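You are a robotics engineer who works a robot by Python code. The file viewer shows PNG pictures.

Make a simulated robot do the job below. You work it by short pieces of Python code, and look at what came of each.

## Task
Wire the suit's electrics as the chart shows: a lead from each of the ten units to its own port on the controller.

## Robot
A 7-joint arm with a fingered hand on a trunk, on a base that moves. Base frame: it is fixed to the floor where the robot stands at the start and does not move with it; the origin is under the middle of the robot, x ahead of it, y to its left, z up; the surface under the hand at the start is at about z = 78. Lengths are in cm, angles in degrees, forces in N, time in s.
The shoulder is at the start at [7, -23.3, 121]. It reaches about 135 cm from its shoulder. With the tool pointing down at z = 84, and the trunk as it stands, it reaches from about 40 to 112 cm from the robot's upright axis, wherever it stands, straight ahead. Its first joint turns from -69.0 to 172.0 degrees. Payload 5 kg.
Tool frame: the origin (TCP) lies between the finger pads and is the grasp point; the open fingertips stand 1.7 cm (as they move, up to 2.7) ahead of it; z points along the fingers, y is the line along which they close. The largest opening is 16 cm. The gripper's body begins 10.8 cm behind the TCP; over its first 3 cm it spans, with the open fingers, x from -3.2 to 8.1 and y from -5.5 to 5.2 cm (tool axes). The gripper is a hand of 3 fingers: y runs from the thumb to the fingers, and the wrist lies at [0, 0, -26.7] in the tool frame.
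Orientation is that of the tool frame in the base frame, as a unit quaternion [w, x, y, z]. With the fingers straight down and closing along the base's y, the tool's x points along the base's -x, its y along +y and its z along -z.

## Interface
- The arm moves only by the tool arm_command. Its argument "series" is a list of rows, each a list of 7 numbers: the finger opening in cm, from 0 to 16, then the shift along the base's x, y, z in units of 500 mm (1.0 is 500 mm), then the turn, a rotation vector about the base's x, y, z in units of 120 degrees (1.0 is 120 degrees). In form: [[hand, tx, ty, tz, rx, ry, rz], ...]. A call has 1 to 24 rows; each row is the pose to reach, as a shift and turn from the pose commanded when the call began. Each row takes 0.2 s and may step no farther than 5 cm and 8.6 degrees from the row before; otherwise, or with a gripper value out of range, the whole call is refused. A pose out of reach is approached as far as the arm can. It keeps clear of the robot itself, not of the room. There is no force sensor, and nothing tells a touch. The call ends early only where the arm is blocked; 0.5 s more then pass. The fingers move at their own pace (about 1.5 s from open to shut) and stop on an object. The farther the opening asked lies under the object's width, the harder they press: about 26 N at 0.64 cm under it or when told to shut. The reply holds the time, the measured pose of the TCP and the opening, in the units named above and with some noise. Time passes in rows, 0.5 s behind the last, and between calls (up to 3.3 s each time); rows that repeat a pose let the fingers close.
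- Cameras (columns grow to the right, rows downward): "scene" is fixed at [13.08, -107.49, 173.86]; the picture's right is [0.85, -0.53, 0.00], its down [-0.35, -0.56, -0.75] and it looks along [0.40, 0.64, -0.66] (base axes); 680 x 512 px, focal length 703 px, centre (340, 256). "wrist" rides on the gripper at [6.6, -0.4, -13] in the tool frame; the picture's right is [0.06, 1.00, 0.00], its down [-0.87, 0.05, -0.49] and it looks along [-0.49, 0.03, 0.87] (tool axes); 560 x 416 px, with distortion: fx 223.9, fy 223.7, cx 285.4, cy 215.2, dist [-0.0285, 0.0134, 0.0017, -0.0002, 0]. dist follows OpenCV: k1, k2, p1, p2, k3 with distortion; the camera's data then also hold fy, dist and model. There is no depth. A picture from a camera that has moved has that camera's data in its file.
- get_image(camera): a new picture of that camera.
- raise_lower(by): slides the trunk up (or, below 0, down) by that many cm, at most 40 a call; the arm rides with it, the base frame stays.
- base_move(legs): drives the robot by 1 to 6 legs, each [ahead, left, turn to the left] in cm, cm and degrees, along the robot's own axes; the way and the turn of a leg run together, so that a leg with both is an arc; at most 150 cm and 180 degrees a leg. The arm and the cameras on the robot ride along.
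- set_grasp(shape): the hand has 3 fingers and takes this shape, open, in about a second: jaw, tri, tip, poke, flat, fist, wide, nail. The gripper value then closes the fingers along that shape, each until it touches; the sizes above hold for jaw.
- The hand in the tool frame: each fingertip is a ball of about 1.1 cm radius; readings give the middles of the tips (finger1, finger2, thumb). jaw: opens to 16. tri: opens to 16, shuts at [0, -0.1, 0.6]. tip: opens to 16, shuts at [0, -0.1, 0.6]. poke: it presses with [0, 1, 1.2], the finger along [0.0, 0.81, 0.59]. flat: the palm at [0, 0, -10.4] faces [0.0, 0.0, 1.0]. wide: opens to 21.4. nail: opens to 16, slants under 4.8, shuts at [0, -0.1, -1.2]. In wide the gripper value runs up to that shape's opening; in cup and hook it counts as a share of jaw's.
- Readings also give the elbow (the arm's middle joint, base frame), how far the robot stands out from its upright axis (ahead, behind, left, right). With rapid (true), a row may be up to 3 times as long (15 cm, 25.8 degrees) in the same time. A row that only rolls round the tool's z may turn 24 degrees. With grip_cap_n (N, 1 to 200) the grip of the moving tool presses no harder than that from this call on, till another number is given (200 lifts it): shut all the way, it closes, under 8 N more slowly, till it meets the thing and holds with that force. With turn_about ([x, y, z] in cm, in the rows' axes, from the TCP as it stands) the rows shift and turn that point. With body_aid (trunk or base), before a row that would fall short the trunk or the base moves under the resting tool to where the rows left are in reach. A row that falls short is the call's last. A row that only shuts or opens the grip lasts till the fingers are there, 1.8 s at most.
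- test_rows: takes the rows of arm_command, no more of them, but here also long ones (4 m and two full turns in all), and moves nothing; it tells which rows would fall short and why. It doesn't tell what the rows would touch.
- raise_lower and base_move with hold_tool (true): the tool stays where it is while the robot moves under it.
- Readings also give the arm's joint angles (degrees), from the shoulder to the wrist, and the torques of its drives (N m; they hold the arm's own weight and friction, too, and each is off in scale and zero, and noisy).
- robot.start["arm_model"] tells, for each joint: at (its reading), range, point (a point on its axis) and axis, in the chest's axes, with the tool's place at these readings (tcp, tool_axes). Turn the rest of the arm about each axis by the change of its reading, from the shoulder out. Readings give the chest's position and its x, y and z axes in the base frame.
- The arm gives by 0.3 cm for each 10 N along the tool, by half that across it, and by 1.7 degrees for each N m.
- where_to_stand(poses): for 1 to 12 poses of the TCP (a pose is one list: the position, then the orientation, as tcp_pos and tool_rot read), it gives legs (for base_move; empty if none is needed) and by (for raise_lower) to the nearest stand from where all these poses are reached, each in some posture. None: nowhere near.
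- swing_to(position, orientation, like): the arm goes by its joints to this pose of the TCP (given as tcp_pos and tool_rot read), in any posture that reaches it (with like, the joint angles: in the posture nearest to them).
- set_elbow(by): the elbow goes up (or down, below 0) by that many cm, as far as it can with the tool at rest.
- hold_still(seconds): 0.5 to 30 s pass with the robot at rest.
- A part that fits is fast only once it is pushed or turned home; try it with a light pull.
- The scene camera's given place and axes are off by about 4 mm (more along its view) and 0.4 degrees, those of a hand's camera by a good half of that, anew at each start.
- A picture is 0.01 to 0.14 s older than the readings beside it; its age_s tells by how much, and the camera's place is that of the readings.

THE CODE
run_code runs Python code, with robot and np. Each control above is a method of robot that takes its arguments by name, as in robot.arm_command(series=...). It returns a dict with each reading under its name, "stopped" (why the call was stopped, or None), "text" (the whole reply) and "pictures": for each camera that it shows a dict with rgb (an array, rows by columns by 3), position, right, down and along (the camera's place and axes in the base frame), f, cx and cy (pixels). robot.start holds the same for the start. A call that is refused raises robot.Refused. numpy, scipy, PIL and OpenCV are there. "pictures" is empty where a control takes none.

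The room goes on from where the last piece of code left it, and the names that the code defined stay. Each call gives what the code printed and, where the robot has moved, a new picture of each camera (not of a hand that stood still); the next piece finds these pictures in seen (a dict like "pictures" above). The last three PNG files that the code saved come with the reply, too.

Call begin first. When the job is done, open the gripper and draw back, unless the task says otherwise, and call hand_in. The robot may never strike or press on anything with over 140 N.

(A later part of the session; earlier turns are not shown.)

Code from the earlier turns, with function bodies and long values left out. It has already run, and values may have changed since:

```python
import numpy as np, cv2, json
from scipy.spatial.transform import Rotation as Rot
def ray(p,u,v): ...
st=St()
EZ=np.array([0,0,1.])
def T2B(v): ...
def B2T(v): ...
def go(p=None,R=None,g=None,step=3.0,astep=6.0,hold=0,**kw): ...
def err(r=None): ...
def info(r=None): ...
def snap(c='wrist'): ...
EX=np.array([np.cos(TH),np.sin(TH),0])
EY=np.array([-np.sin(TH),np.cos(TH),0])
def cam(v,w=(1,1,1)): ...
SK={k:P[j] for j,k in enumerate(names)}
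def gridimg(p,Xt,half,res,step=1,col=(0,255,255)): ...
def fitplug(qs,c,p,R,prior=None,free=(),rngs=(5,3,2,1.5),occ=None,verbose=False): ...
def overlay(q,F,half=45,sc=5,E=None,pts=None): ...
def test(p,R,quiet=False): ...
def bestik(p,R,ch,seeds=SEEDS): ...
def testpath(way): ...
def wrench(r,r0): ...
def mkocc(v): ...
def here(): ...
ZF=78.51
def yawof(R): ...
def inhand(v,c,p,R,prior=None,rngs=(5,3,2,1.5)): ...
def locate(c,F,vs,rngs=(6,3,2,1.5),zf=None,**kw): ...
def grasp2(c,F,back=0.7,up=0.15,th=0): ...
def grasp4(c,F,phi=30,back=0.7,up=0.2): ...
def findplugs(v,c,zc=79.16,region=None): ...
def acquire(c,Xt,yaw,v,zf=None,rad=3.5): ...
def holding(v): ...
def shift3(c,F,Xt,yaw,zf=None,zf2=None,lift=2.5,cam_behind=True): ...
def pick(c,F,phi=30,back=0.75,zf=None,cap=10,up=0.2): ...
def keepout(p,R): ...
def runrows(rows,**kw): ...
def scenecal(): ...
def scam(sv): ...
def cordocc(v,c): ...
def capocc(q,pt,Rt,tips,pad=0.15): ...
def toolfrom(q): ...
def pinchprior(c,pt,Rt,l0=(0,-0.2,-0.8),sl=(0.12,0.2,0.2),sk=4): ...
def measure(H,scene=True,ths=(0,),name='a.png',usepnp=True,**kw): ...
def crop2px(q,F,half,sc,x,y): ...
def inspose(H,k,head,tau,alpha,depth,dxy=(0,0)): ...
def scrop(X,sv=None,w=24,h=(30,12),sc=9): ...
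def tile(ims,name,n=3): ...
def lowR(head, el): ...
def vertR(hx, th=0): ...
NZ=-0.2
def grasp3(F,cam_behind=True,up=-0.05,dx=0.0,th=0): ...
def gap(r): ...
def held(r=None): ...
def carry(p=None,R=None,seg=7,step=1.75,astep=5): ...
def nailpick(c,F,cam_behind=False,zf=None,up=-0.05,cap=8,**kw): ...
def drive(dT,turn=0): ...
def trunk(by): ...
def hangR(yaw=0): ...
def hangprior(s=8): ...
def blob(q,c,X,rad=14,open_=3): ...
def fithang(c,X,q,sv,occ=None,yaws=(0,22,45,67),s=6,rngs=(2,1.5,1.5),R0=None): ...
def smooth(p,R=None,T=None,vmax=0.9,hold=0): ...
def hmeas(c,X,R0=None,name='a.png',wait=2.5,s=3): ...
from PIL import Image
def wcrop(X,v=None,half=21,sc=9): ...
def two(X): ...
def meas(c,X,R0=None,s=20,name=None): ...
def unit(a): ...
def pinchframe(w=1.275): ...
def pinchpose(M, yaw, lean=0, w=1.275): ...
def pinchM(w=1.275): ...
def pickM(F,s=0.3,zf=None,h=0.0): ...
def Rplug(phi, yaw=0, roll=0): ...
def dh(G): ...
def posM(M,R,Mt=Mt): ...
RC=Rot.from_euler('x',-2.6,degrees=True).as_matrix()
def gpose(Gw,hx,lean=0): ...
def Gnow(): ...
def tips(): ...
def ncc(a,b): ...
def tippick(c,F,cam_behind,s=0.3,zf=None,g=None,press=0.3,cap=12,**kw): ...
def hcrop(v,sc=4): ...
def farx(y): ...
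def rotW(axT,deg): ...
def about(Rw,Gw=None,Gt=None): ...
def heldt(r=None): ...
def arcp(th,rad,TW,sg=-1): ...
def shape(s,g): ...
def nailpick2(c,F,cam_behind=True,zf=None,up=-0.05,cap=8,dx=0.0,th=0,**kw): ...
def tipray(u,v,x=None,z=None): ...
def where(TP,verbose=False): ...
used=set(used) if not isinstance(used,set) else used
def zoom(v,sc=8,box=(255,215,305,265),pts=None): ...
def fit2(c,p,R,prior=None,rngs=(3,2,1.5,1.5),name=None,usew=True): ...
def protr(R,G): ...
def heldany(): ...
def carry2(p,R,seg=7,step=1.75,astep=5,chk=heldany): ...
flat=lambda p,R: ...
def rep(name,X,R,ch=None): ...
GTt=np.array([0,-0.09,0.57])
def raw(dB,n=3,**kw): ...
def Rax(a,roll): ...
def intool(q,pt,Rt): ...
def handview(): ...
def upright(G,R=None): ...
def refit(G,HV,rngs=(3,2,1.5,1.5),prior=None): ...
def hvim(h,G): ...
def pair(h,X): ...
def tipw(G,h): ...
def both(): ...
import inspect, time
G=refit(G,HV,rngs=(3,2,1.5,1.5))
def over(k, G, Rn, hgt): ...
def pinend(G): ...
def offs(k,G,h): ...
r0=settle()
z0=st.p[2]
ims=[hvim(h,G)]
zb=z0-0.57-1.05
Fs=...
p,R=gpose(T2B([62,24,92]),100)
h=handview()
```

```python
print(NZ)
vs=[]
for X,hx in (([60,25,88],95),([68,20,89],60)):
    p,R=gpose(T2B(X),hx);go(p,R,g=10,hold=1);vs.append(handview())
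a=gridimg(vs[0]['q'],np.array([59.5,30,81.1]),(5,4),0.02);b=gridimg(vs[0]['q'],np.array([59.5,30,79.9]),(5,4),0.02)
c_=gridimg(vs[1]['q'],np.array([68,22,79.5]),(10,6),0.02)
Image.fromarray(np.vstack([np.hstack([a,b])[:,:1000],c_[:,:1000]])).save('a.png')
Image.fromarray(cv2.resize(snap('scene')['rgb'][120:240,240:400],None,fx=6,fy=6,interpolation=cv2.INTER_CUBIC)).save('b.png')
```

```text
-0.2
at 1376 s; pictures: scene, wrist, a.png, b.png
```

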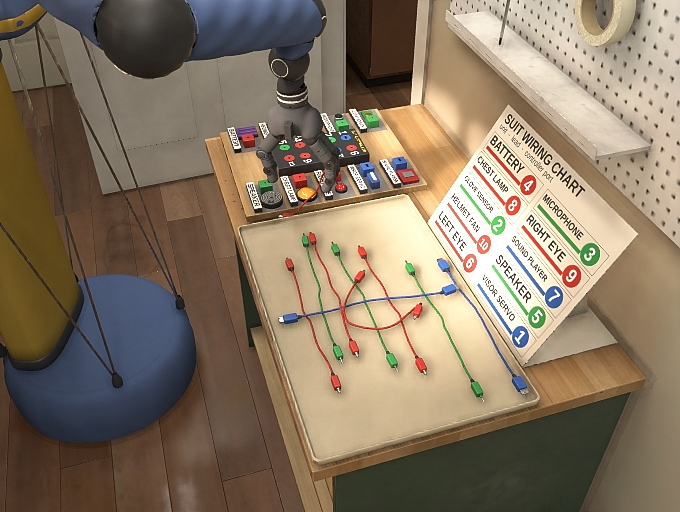

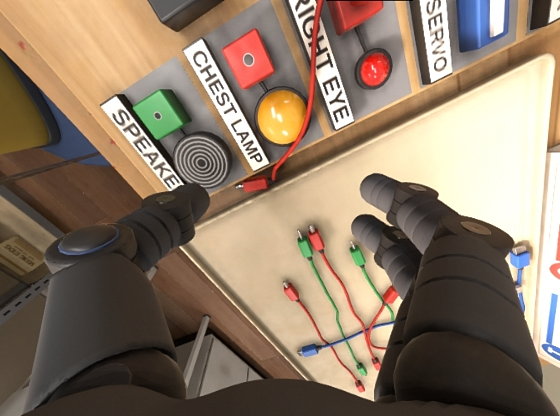

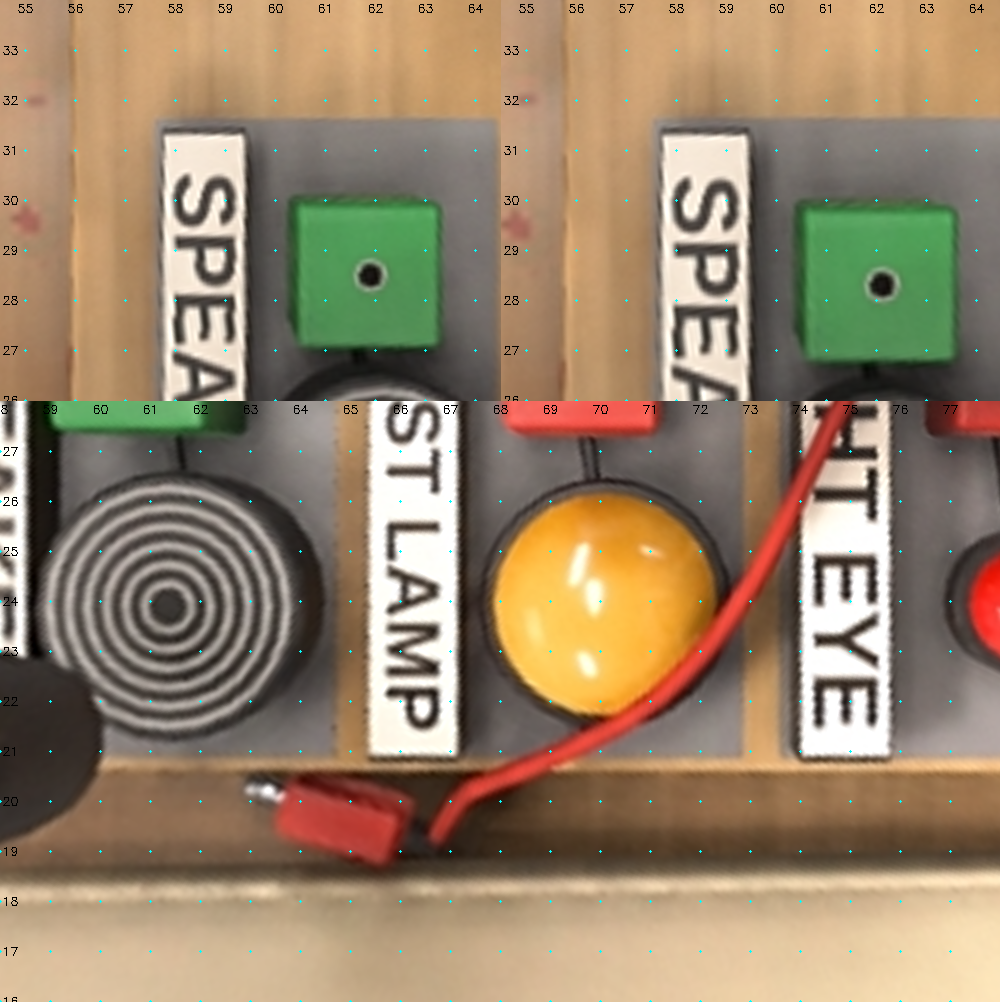

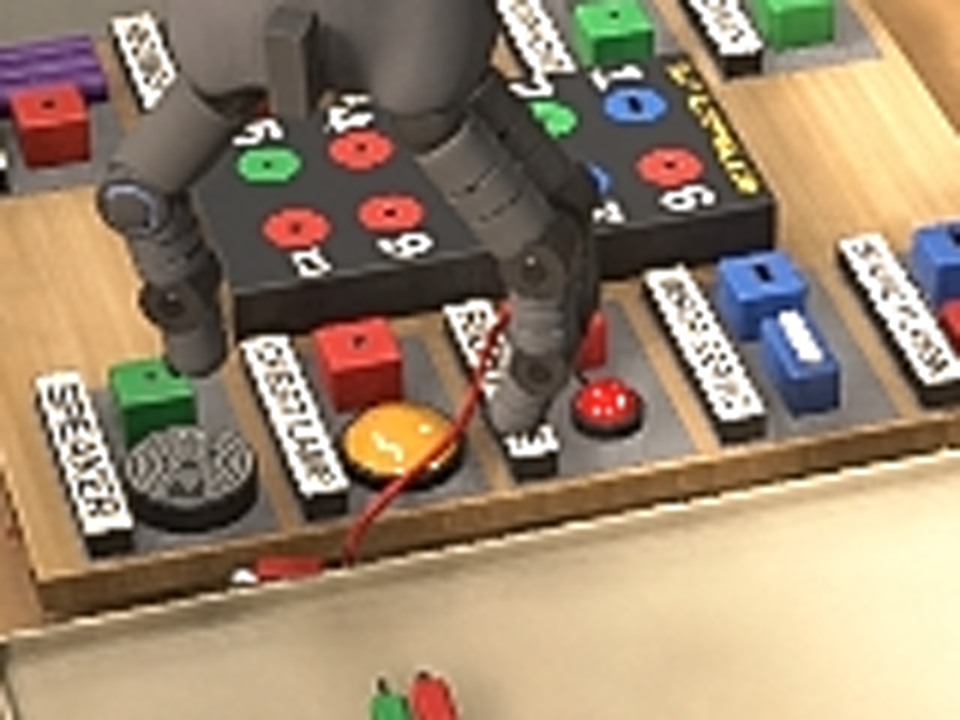

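```python
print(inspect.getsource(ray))
def dens(P,n=40):
    P=np.array(P,float);s=np.r_[0,np.cumsum(np.linalg.norm(np.diff(P,axis=0),axis=1))];t=np.linspace(0,s[-1],n)
    return np.c_[np.interp(t,s,P[:,0]),np.interp(t,s,P[:,1])]
def tri2(q1,u1,q2,u2):
    d1=unit(ray(q1,*u1));d2=unit(ray(q2,*u2));A=np.c_[d1,-d2];t=np.linalg.lstsq(A,q2['position']-q1['position'],rcond=None)[0]
    X1=q1['position']+t[0]*d1;X2=q2['position']+t[1]*d2;return (X1+X2)/2,np.linalg.norm(X1-X2)
def tripoly(q1,P1,q2,P2):
    out=[];D=dens(P2,80)
    for u in P1:
        c=[tri2(q1,u,q2,w) for w in D];X,e=min(c,key=lambda k:k[1]);out.append(X);print(u,B2T(X).round(2),'e %.2f'%e)
    return out
sv=scam(snap('scene'))
Pc=tripoly(vs[1]['q'],[(318,5),(315,50),(312,90),(303,135),(290,155),(276,171)],sv,np.array([(505,320),(490,360),(470,400),(450,435),(430,460),(395,495),(360,525),(350,555)])/6+[240,120]-0.42)
```

```text
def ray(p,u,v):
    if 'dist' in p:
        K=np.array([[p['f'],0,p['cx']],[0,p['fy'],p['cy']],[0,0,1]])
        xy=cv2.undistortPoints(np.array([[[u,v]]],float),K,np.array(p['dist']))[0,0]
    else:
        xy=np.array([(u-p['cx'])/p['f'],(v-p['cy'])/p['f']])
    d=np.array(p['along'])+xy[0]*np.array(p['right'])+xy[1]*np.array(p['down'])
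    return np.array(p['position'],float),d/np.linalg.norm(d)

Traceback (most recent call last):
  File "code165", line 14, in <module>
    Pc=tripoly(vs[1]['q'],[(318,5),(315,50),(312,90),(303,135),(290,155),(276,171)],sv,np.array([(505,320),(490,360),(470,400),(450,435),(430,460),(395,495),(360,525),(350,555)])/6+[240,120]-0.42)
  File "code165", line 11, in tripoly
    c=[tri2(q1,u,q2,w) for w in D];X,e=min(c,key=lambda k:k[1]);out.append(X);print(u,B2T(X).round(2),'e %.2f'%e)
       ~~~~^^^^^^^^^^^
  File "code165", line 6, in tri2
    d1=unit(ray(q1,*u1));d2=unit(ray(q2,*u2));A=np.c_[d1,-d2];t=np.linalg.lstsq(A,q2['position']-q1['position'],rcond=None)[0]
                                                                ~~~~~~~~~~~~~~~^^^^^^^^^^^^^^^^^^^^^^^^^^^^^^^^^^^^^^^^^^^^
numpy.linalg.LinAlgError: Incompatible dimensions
at 1376 s; pictures: none, as the robot has not moved
```

```python
def tri2(q1,u1,q2,u2):
    o1,d1=ray(q1,*u1);o2,d2=ray(q2,*u2);t=np.linalg.lstsq(np.c_[d1,-d2],o2-o1,rcond=None)[0]
    X1=o1+t[0]*d1;X2=o2+t[1]*d2;return (X1+X2)/2,np.linalg.norm(X1-X2)
Pc=tripoly(vs[1]['q'],[(318,5),(315,50),(312,90),(303,135),(290,155),(276,171)],sv,np.array([(505,320),(490,360),(470,400),(450,435),(430,460),(395,495),(360,525),(350,555)])/6+[240,120]-0.42)
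```

```text
(318, 5) [75.49 29.4  80.99] e 0.01
(315, 50) [74.34 27.16 81.16] e 0.04
(312, 90) [73.07 24.91 81.33] e 0.04
(303, 135) [71.11 22.17 81.4 ] e 0.03
(290, 155) [69.37 21.   80.81] e 0.02
(276, 171) [67.44 20.02 80.  ] e 0.02
at 1376 s; pictures: none, as the robot has not moved
```

```python
vs=[]
for X,hx in (([70,36,94],140),([84,30,94],160)):
    p,R=gpose(T2B(X),hx);go(st.p+[0,0,max(0,p[2]-st.p[2])]);go(p,R,g=10,hold=1);vs.append(handview())
Image.fromarray(np.hstack([vs[0]['q']['rgb'],vs[1]['q']['rgb']])).save('a.png')
```

```text
at 1383 s; pictures: scene, wrist, a.png
```

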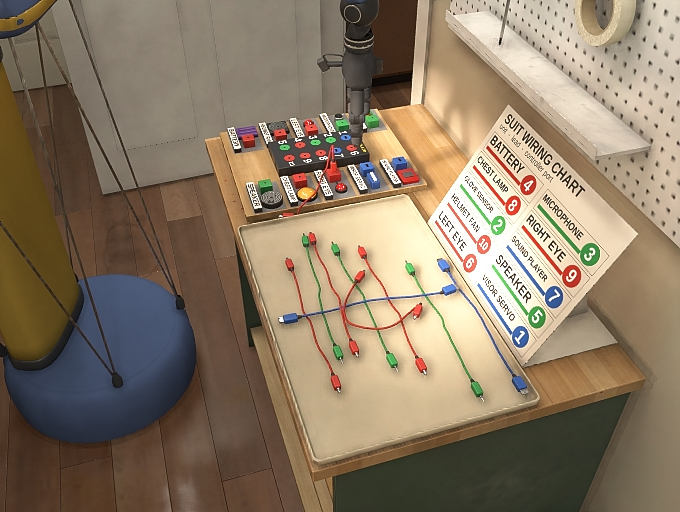

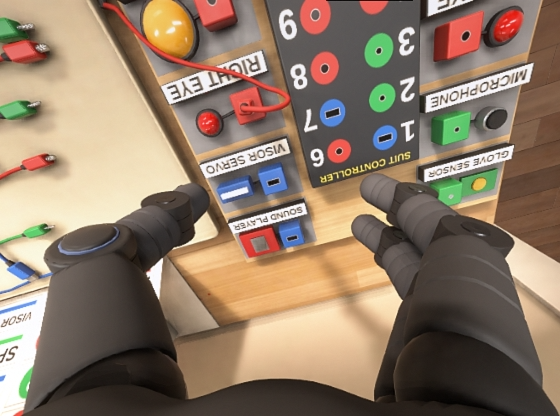

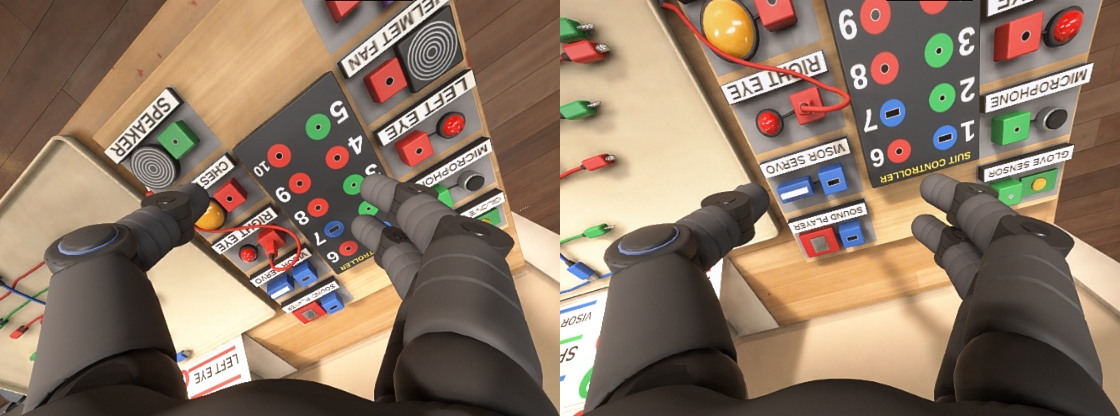

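```python
Pc=tripoly(vs[0]['q'],[(273,264),(281,270),(292,267),(299,255),(299,241),(290,231),(270,227),(240,228),(215,229)],vs[1]['q'],[(247,107),(265,110),(282,107),(290,100),(283,93),(260,85),(230,73),(190,63),(160,52)])
```

```text
(273, 264) [76.2  30.13 88.57] e 0.04
(281, 270) [77.93 29.9  87.82] e 0.02
(292, 267) [78.28 31.05 87.83] e 0.04
(299, 255) [77.91 32.31 87.15] e 0.02
(299, 241) [78.39 32.31 84.08] e 0.01
(290, 231) [77.36 31.82 82.71] e 0.00
(270, 227) [77.94 28.05 77.4 ] e 0.07
(240, 228) [73.87 26.53 81.3 ] e 0.05
(215, 229) [72.1  23.63 81.  ] e 0.09
at 1383 s; pictures: none, as the robot has not moved
```

```python
p,R=gpose(T2B([77.5,30.9,95]),215);go(p,R,g=4.8);p,R=gpose(T2B([77.5,30.9,92]),270);go(p,R,hold=1);print(tips())
tt=np.array(tips()[2])
def thumbat(X): return T2B(X)-st.R@tt
go(thumbat([81,30.9,90]));go(thumbat([81,30.9,85.9]),step=1.5);v1=here()
go(thumbat([76.8,30.9,85.9]),step=1);v2=here()
go(thumbat([76.8,30.9,90]),step=1);v3=here()
Image.fromarray(np.hstack([v1['rgb'][60:360,100:480],v2['rgb'][60:360,100:480],v3['rgb'][60:360,100:480]])).save('a.png')
```

```text
[[1.49, 3.47, -1.16], [-1.49, 3.56, -1.1], [-0.08, -3.6, -1.28]]
at 1395 s; pictures: scene, wrist, a.png
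```

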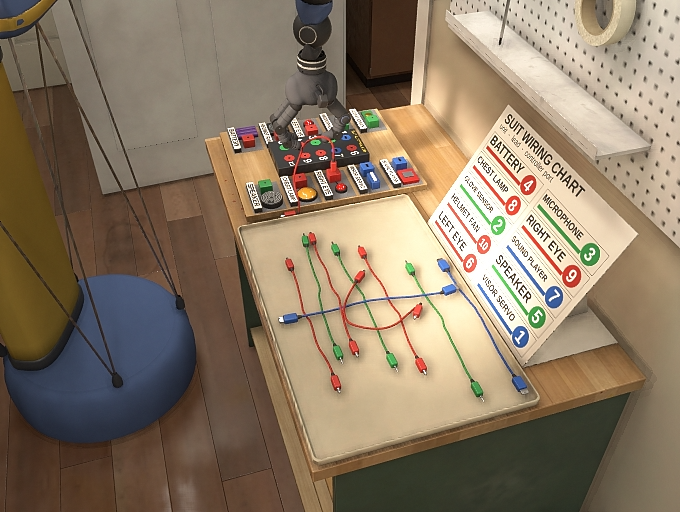

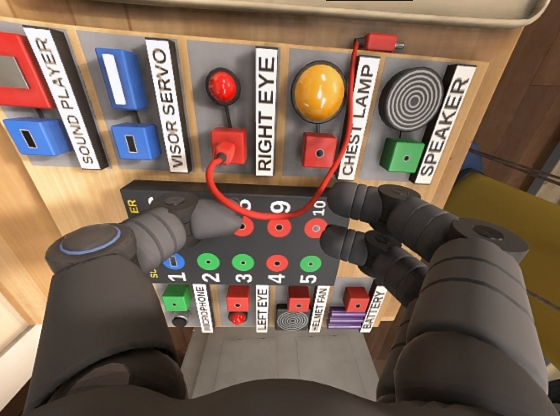

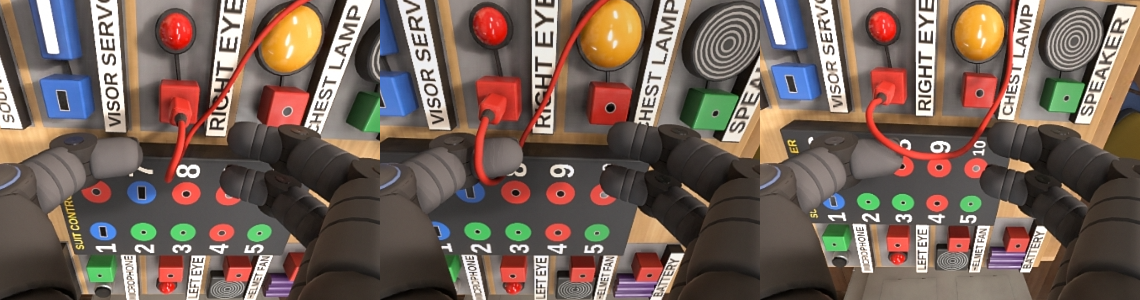

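```python
Xt=st.p+st.R@tt;R=vertR(325)@RC;X2=Xt+T2B([-1.0,-1.0,-0.3]);go(X2-R@tt,R,step=1,astep=5);v1=here()
rows=[]
for g in np.linspace(4.8,0,9)[1:]: rows.append((st.p+st.R@np.array([0,-(4.8-g)/2*0.8,0]),st.R,g))
runrows(rows+[rows[-1]]*2,grip_cap_n=3);v2=here();print(tips(),B2T(Gnow()))
Image.fromarray(np.hstack([v1['rgb'][60:360,100:480],v2['rgb'][60:360,100:480]])).save('a.png')
```

```text
[[1.5, 0.32, -1.2], [-1.49, 0.43, -1.16], [-0.02, -0.97, -1.32]] [74.918 28.501 89.705]
at 1401 s; pictures: scene, wrist, a.png
```

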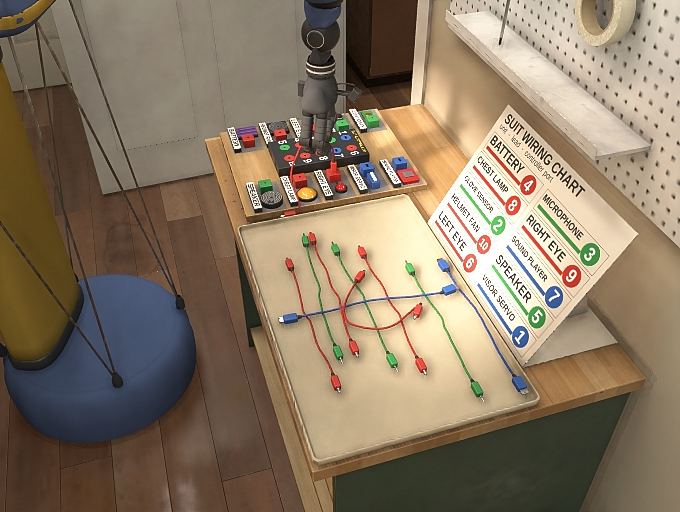

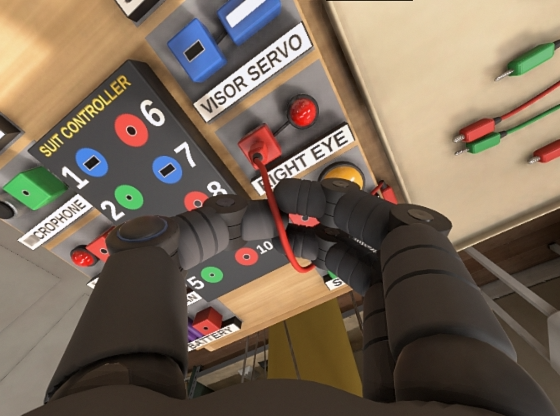

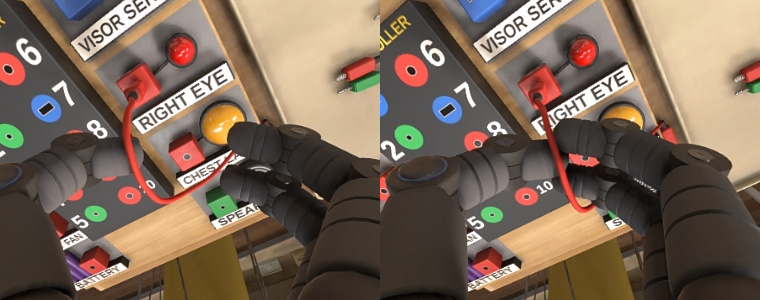

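```python
ims=[]
for X,hx in (([74,31,94],320),([74,33,98],310),([76,35,101],285)):
    p,R=gpose(T2B(X),hx);go(p,R,step=0.8,astep=4,hold=1);print(err());s=snap('scene');ims.append(cv2.resize(s['rgb'][60:240,250:400],None,fx=3,fy=3,interpolation=cv2.INTER_CUBIC))
Image.fromarray(np.hstack(ims)).save('a.png')
```

```text
(array([-0.16 , -0.07 , -0.113]), array([0.443, 0.084, 0.096]))
(array([-0.149, -0.05 ,  0.087]), array([ 0.061, -0.347,  0.136]))
(array([-0.124, -0.077, -0.143]), array([ 0.151, -0.008,  0.052]))
at 1407 s; pictures: scene, wrist, a.png
```

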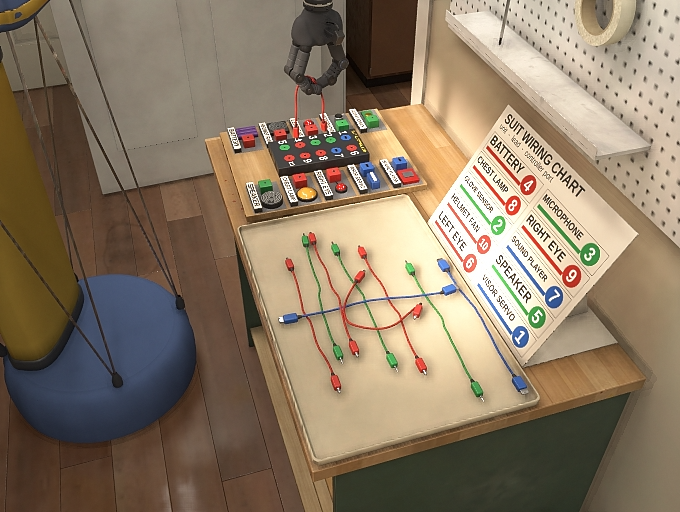

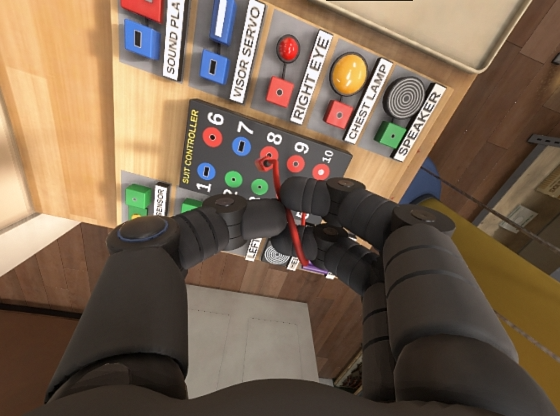

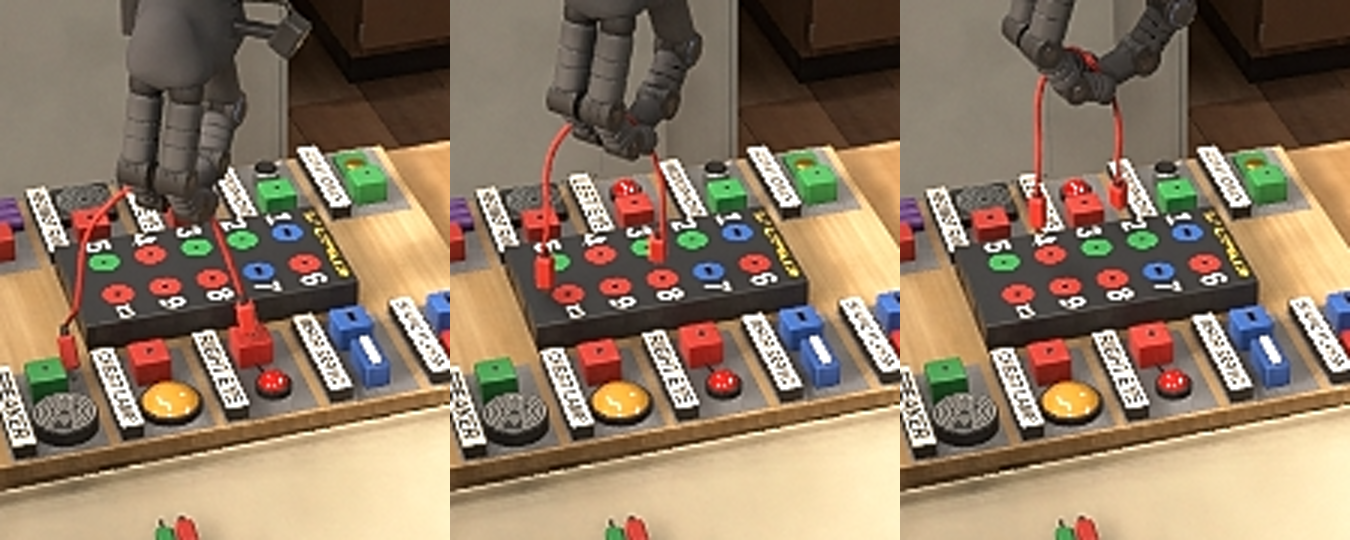

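```python
used.discard('reye')
p,R=gpose(T2B([80,24,101]),230);smooth(p,R);p,R=gpose(T2B([83,14.5,96]),180);smooth(p,R,hold=3)
s=snap('scene');ims=[cv2.resize(s['rgb'][100:300,300:450],None,fx=3,fy=3,interpolation=cv2.INTER_CUBIC)];v=here()
Image.fromarray(np.hstack(ims)).save('a.png')
```

```text
at 1421 s; pictures: scene, wrist, a.png
```

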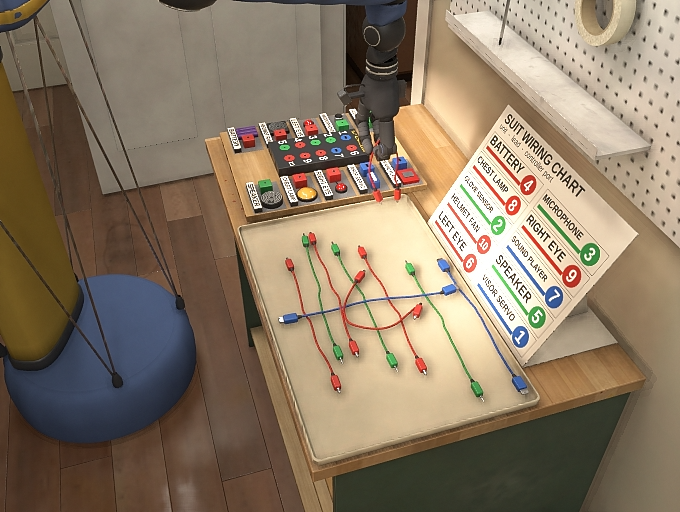

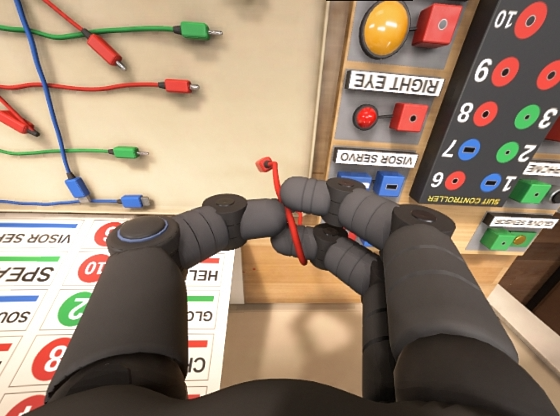

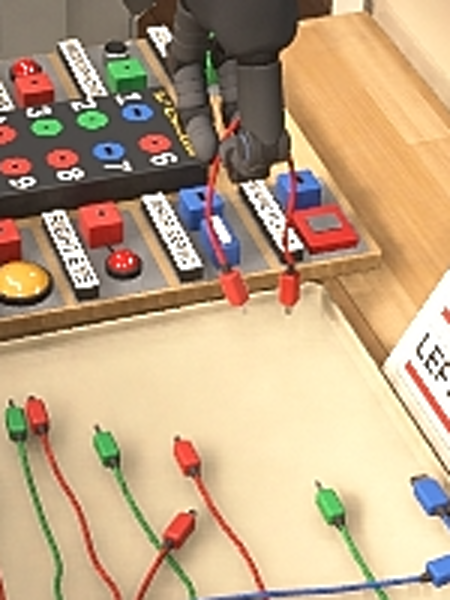

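```python
for X,hx in (([83.5,15.5,91.5],180),([83.5,12,88.5],180),([83,7,84],170),([82,3.5,82.5],120),([81,1.5,81.5],100)):
    p,R=gpose(T2B(X),hx);go(p,R,step=0.9,astep=4)
go(g=5,hold=4,grip_cap_n=20);p,R=gpose(T2B([82,7,90]),90);go(st.p+[0,0,4],step=1);go(p,R,g=7);v=here()
```

```text
at 1439 s; pictures: scene, wrist
```

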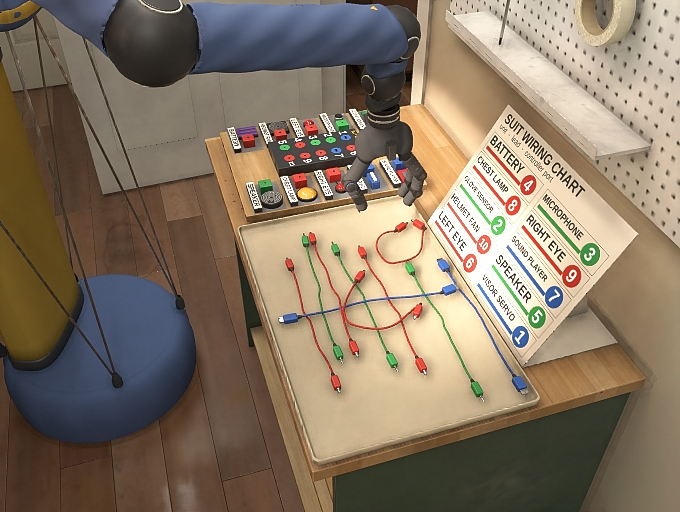

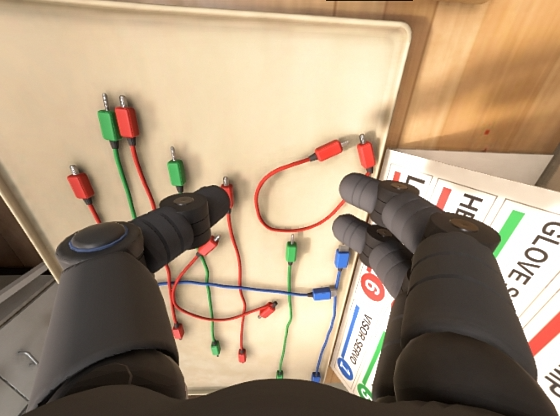

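```python
def pframe(tp,A=1):
    # pinch frame (n,u,z) in tool axes from tip readings; A: index of the finger that pinches with the thumb
    tp=np.array(tp,float);u=unit(tp[A]-tp[2]);z=unit(EZ-u*u[2]);n=np.cross(u,z)
    if n@(tp[1-A]-tp[A])<0: n=-n;u=-u
    return (tp[A]+tp[2])/2,np.c_[n,u,z]
def slant(M,yaw,th,tp,A=1,roll=0):
    # n toward heading yaw; the hand leans back by th; roll>0 lifts the +u side
    Mt,C=pframe(tp,A);R=vertR(yaw)@Rot.from_euler('x',-roll,degrees=True).as_matrix()@Rot.from_euler('y',th,degrees=True).as_matrix()@C.T
    return M-R@Mt,R
def tipsw(n=2):
    o=[]
    for i in range(n):
        v=here();pt,Rt=toolfrom(cam(v));o.append(pt+np.array(v['read']['fingertips'])@Rt.T)
    return np.mean(o,0)
go(st.p+[0,0,3]);shape('tri',0.9);GT=GTt;tp=np.array(tips());print(tp)
p,R=slant(T2B([78,13,ZF+5]),90,50,tp);print(B2T(R[:,2]),B2T(p+R@tp[0]),B2T(p+R@tp[1]),B2T(p+R@tp[2]))
for th,roll in ((0,0),(30,8),(30,-8),(50,8),(50,-8)):
    p,R=slant(T2B([78,13,ZF+2.6]),90,th,tp,roll=roll);go(p,R,hold=1);r0=st.last
    lo=min((p+R@t)[2] for t in tp)-ZF
    go(p-[0,0,lo-0.85],step=0.6,hold=1);F=wrench(st.last,r0);W=tipsw()
    print(th,roll,'heights',(W[:,2]-ZF).round(2),'F',F.round(1),tips())
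    go(p,R)
```

```text
[[ 1.4   1.38  0.56]
 [-1.49  1.55  0.58]
 [ 0.   -1.57  0.45]]
[ 0.038  0.766 -0.642] [78.331 14.654 85.431] [79.73 13.   83.51] [76.27 13.   83.51]
0 0 heights [1.13 1.14 1.2 ] F [-3.3 -1.   8.7] [[1.57, 1.48, 0.55], [-1.49, 1.55, 0.58], [0.0, -1.6, 0.47]]
30 8 heights [2.79 1.65 1.27] F [-4.8 -1.1 10.9] [[1.57, 1.48, 0.55], [-1.49, 1.55, 0.58], [0.09, -1.5, 0.47]]
30 -8 heights [2.65 1.05 1.52] F [ 0.5  1.6 10.9] [[1.57, 1.48, 0.55], [-1.54, 1.4, 0.61], [0.03, -1.68, 0.54]]
50 8 heights [3.41 1.45 1.16] F [-3.6 -1.   9.4] [[1.57, 1.48, 0.55], [-1.49, 1.48, 0.68], [0.06, -1.54, 0.4]]
50 -8 heights [3.34 1.05 1.51] F [-0.9  0.6 13.6] [[1.57, 1.48, 0.55], [-1.47, 1.35, 0.6], [0.04, -1.65, 0.54]]
at 1465 s; pictures: scene, wrist
```

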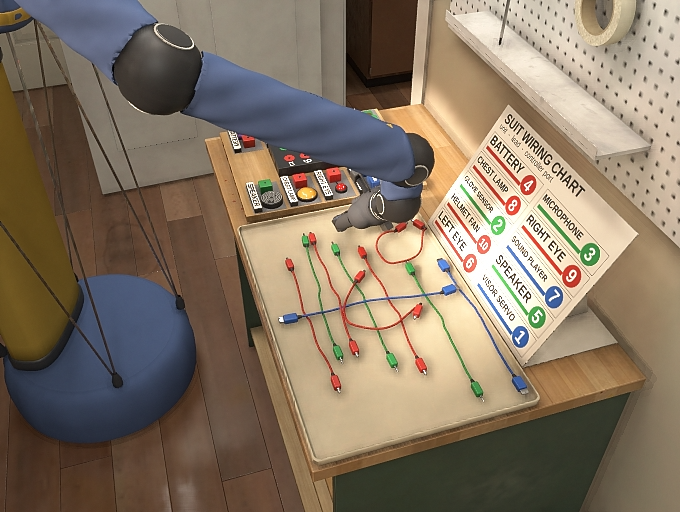

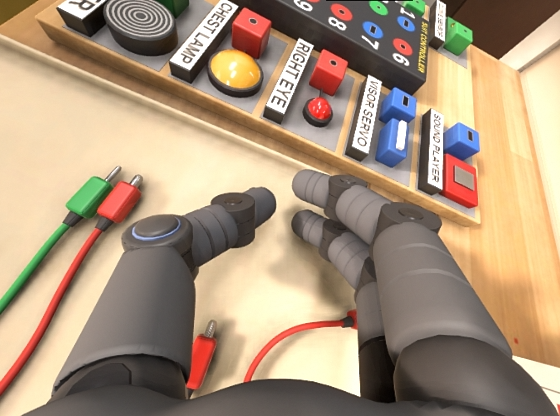

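```python
go(st.p+[0,0,5]);p,R=gpose(T2B([85,3,86]),90);go(p,R,g=5,hold=1);v=here()
F=acquire('r',np.array([86.5,8.]),25,v);yw=yawof(F['R']);print(yw)
Image.fromarray(overlay(cam(v),F,50,8)).save('a.png')
M=pickM(F,0.5)
for A in (1,0):
    p,R=slant(M,yw,50,tp,A);print(A,B2T(R[:,0]),bestik(p,R))
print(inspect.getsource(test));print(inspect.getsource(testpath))
```

```text
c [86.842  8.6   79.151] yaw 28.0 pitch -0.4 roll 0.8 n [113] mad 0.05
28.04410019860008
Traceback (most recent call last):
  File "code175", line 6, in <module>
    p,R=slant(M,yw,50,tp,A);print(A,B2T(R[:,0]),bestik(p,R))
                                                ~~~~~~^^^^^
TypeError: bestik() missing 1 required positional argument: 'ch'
at 1469 s; pictures: scene, wrist, a.png
```

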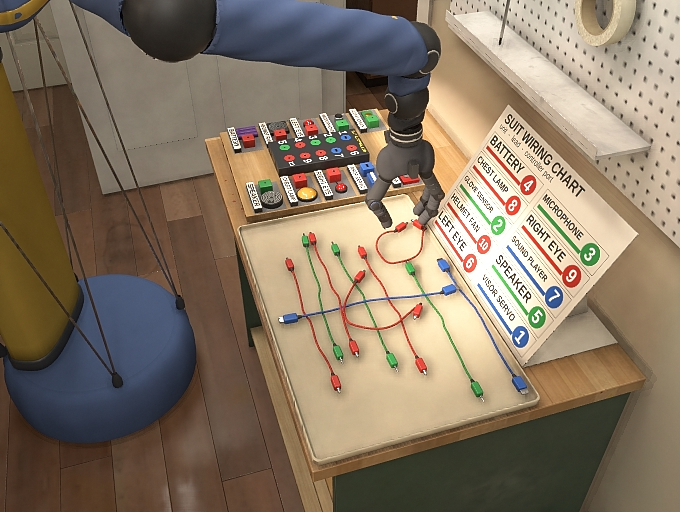

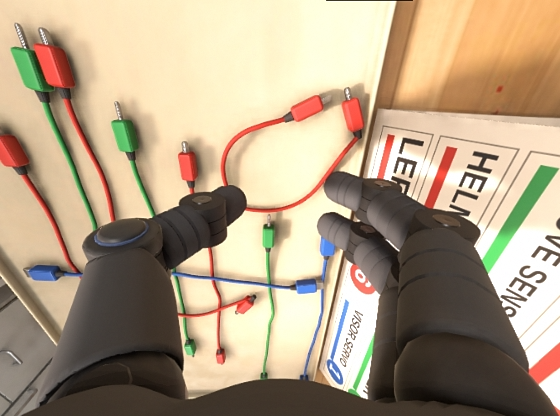

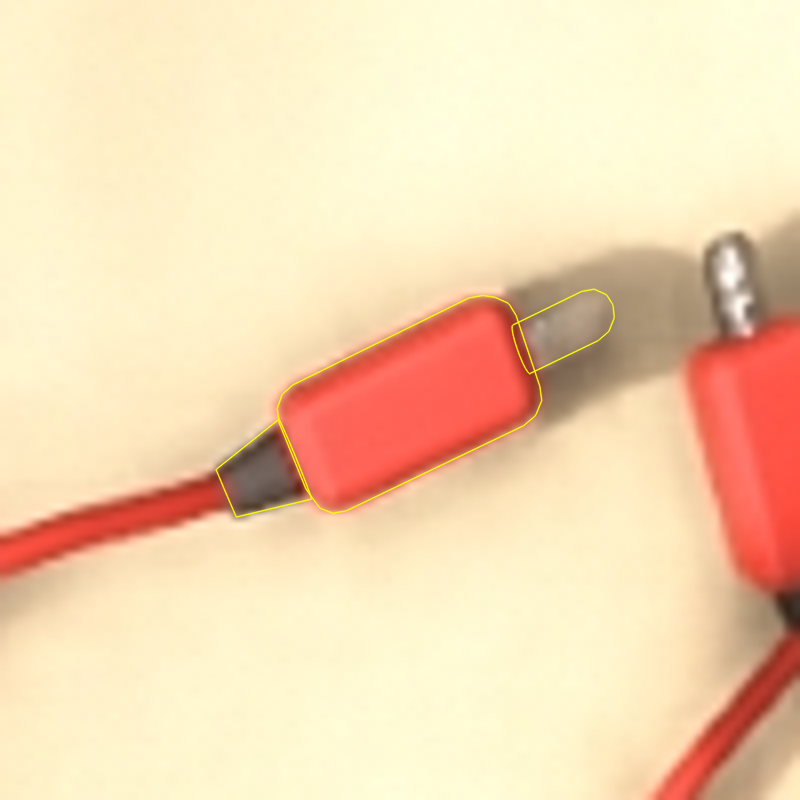

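```python
info();print(robot.start['arm_model'])
```

```text
t 1469.3 T [84.91   2.856 86.6  ] err [-0.187 -0.098  0.027] [0.154 0.373 0.268] w 4.91 J [73.7, 33.6, -97.5, 71.8, -67.6, -8.8, 107.6] elb [41.49, -20.71, 138.18]
{'at': [119.3, 28.81, -102.0, 110.06, -83.73, 24.59, 79.92], 'range': [[-66.0, 170.0], [-23.0, 147.0], [-147.0, 147.0], [2.0, 144.0], [-84.0, 84.0], [-115.0, 115.0], [-172.0, 172.0]], 'point': [[6.45, -14.15, 0.13], [6.45, -22.95, 0.15], [19.29, -31.04, 7.46], [51.19, -46.71, 24.7], [63.88, -6.15, 21.94], [67.81, -6.88, 13.41], [67.86, -6.91, 7.91]], 'axis': [[0.0, -1.0, 0.0031], [0.4933, -0.0027, -0.8699], [0.7622, -0.4806, 0.4337], [-0.3954, 0.1849, 0.8997], [0.8918, -0.1573, 0.4242], [0.1755, 0.9845, -0.0038], [0.0082, -0.0054, -1.0]], 'slides': [False, False, False, False, False, False, False], 'tcp': [68.03, -7.03, -13.26], 'tool_axes': [[-1.0, 0.0004, -0.0082], [0.0005, 1.0, -0.0054], [0.0082, -0.0054, -1.0]]}
at 1469 s; pictures: none, as the robot has not moved
```

```python
go(g=1.9,hold=3);tpo=np.array(tips());print(tpo)
def tipmodel(g):  # tri shape, small openings
    return np.array([[1.5,1.05+g/2,0.57],[-1.49,1.08+g/2,0.58],[0,-1.13-g/2,0.46]])
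tp=tipmodel(0.85)
way=[slant(M+[0,0,7],y_,t_,tp) for y_,t_ in ((75,20),(75,50),(50,50),(yw,50))]
if testpath(way):
    for p,R in way: go(p,R)
    p,R=slant(M+[0,0,2.5],yw,50,tp);go(p,R,hold=1);info();v=here();F=locate('r',F,[v],rngs=(3,2,1.5));Image.fromarray(overlay(cam(v),F,50,8)).save('a.png')
```

```text
[[ 1.5   1.98  0.57]
 [-1.57  2.01  0.59]
 [ 0.05 -2.11  0.49]]
t 1477.3 T [86.151  8.692 82.85 ] err [-0.129  0.057 -0.109] [-0.036 -0.049  0.206] w 2.03 J [39.4, 47.5, -68.0, 85.8, -21.2, -5.8, 117.2] elb [18.59, -17.88, 121.77]
c [86.736  8.433 79.14 ] yaw 28.7 pitch 0.1 roll -0.4 n [90] mad 0.07
at 1478 s; pictures: scene, wrist, a.png
```

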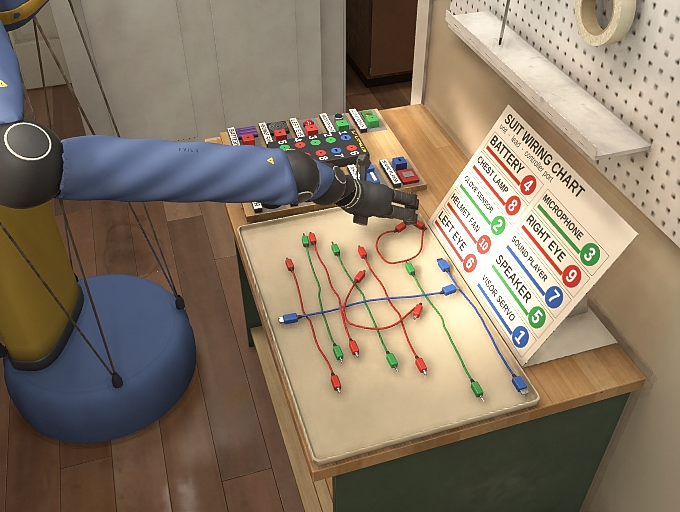

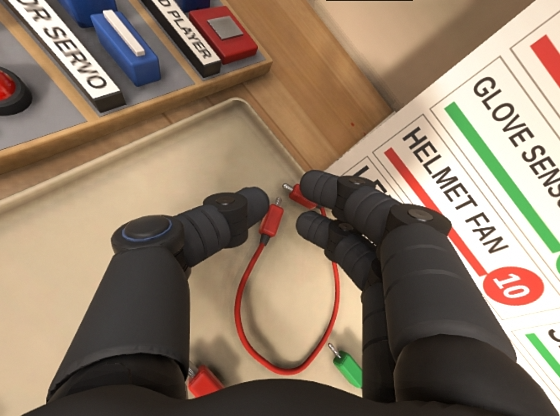

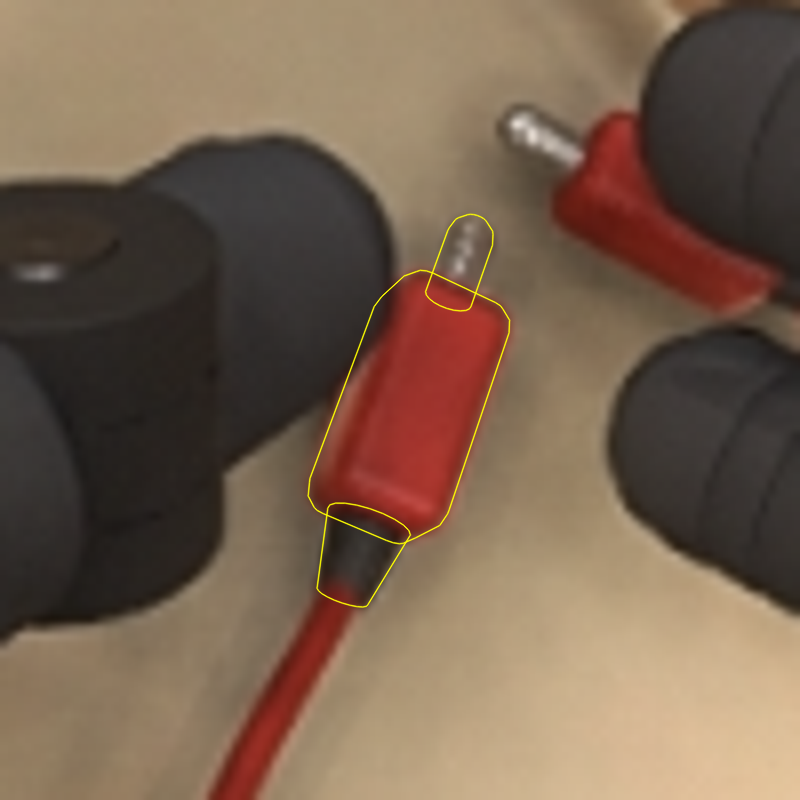

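```python
M=pickM(F,0.5);yw=yawof(F['R']);p,R=slant(M,yw,50,tp)
go(p+[0,0,1.2],R,g=1.55,hold=1,grip_cap_n=6);r0=st.last;go(p+[0,0,0.4],step=0.4);go(p+[0,0,-0.15],step=0.3,hold=1);print(wrench(st.last,r0).round(1),(tipsw()[:,2]-ZF).round(2));L=[here()]
go(g=0,hold=3);L.append(here());print(wrench(st.last,r0).round(1),(tipsw(1)[:,2]-ZF).round(2),tips())
go(st.p+[0,0,1.5],step=0.4);L.append(here());print(tips())
Image.fromarray(np.hstack([cv2.resize(v['rgb'][150:290,220:350],None,fx=3.5,fy=3.5,interpolation=cv2.INTER_CUBIC) for v in L])).save('a.png')
```

```text
[-3.3  1.8 11.2] [3.32 1.25 1.11]
[0.6 0.6 6.7] [3.   1.03 1.38] [[1.55, 0.65, 0.49], [-1.55, 1.36, 0.68], [0.05, -1.32, 0.34]]
[[1.44, 0.97, 0.59], [-1.45, 1.33, 0.69], [0.0, -1.53, 0.52]]
at 1486 s; pictures: scene, wrist, a.png
```

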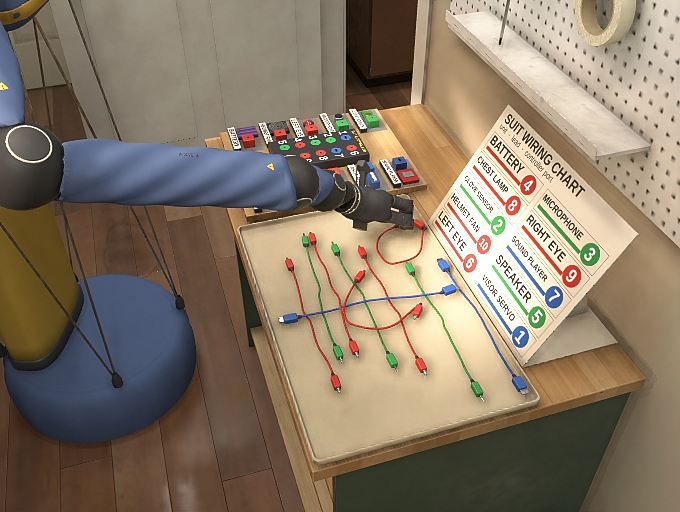

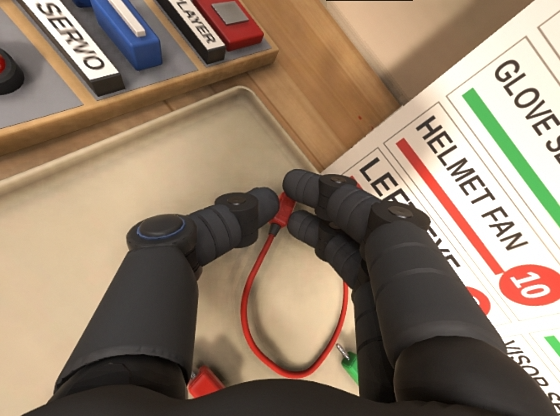

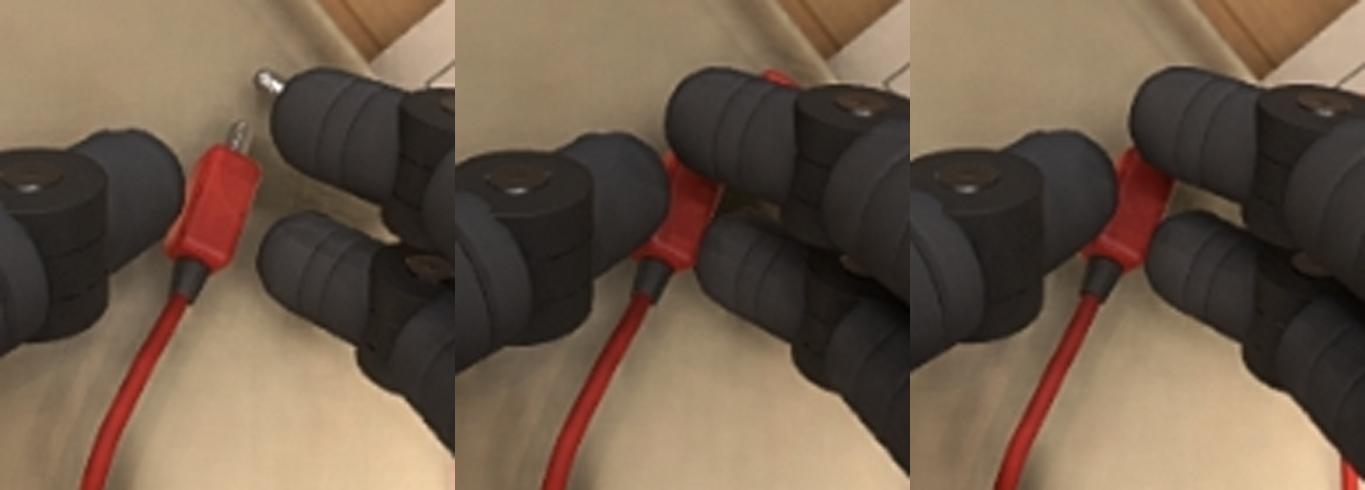

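```python
Gn={'c':'r','p':R.T@(F['p']-p),'R':R.T@F['R']};print(dh({**Gn,'n':0,'mad':0}))
G1=inhand(L[-1],'r',Gn['p'],Gn['R'],rngs=(3,2,1.5));print(dh(G1))
def heldp():
    t=np.array(tips());return max(np.linalg.norm(t[1]-t[2]),np.linalg.norm(t[0]-t[2]))>2.95
for X,y_,t_ in (([84,10,84],60,35),([81,12,85],85,0)):
    p,R=slant(T2B(X),y_,t_,tp);carry2(p,R,chk=heldp);print(tips())
h=handview();G=refit(G1,[h]);Image.fromarray(hvim(h,G)).save('a.png');info()
```

```text
c [-0.77 -0.06  1.2 ] ax [0.59 0.26 0.76] phi 38 x [ 0.43 -0.9  -0.03] tip [0.43 0.46 2.75] n 0 mad 0.00
c [-1.14 -0.02  1.88] ax [0.68 0.34 0.65] phi 46 x [ 0.41 -0.91  0.05] tip [0.25 0.66 3.2 ] n [23] mad 0.06
[[1.44, 0.83, 0.53], [-1.45, 1.43, 0.69], [0.0, -1.46, 0.55]]
[[1.56, 0.89, 0.5], [-1.45, 1.43, 0.69], [-0.01, -1.35, 0.43]]
c [-0.86 -0.09  1.36] ax [0.45 0.25 0.86] phi 28 x [ 0.68 -0.71 -0.15] tip [0.05 0.41 3.1 ] n [28, 33] mad 0.11
t 1491.7 T [80.736 12.676 85.44 ] err [-0.011 -0.028 -0.069] [-0.106  0.15   0.253] w 0.48 J [69.6, 33.0, -94.0, 82.7, -71.0, -16.3, 96.9] elb [40.93, -19.73, 134.81]
at 1492 s; pictures: scene, wrist, a.png
```

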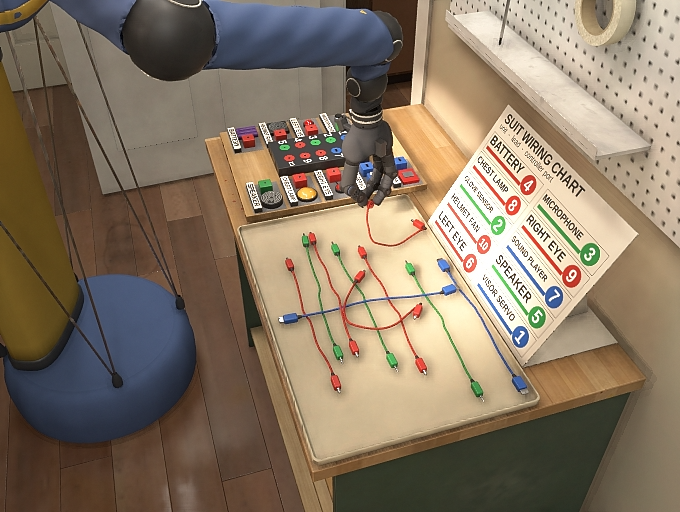

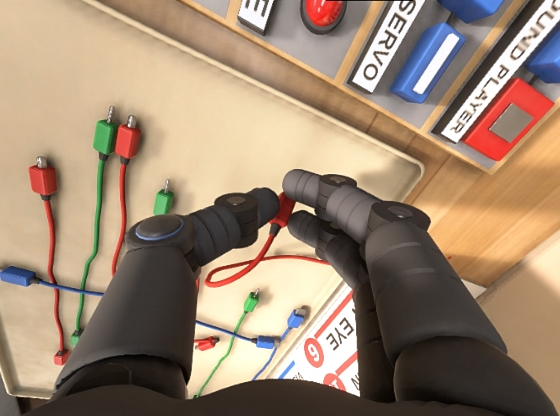

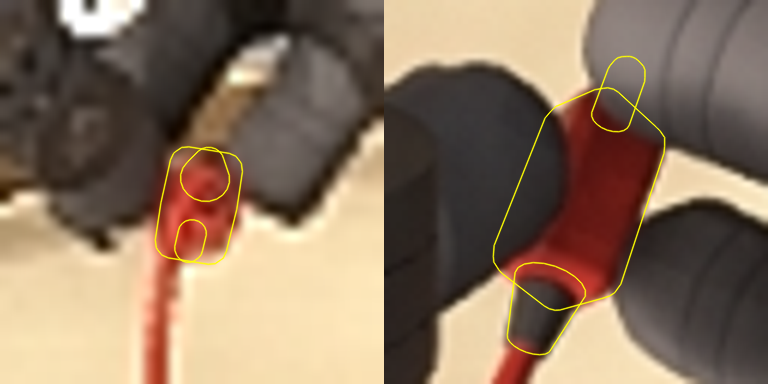

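```python
HV=[h]
for X,y_,t_ in (([80,12,85],130,-20),([80,11,85],165,-40)):
    p,R=slant(T2B(X),y_,t_,tp);carry2(p,R,chk=heldp);print(tips());HV.append(handview())
G=refit(G1,HV[1:],rngs=(4,3,2,1.5,1.5));Image.fromarray(np.vstack([hvim(h,G) for h in HV])).save('a.png');info()
```

```text
[[1.56, 0.89, 0.5], [-1.45, 1.43, 0.69], [-0.01, -1.35, 0.43]]
[[1.56, 0.89, 0.5], [-1.45, 1.43, 0.69], [-0.05, -1.42, 0.36]]
c [-1.27 -0.05  2.17] ax [0.58 0.28 0.76] phi 37 x [ 0.68 -0.68 -0.27] tip [-0.09  0.52  3.72] n [18, 22, 32] mad 0.23
t 1498.4 T [78.992 10.811 84.85 ] err [-0.128 -0.066 -0.102] [-0.199  0.128 -0.023] w 0.4 J [77.0, 43.3, -125.1, 105.0, -11.9, -46.5, 4.8] elb [31.86, -24.04, 140.66]
at 1498 s; pictures: scene, wrist, a.png
```

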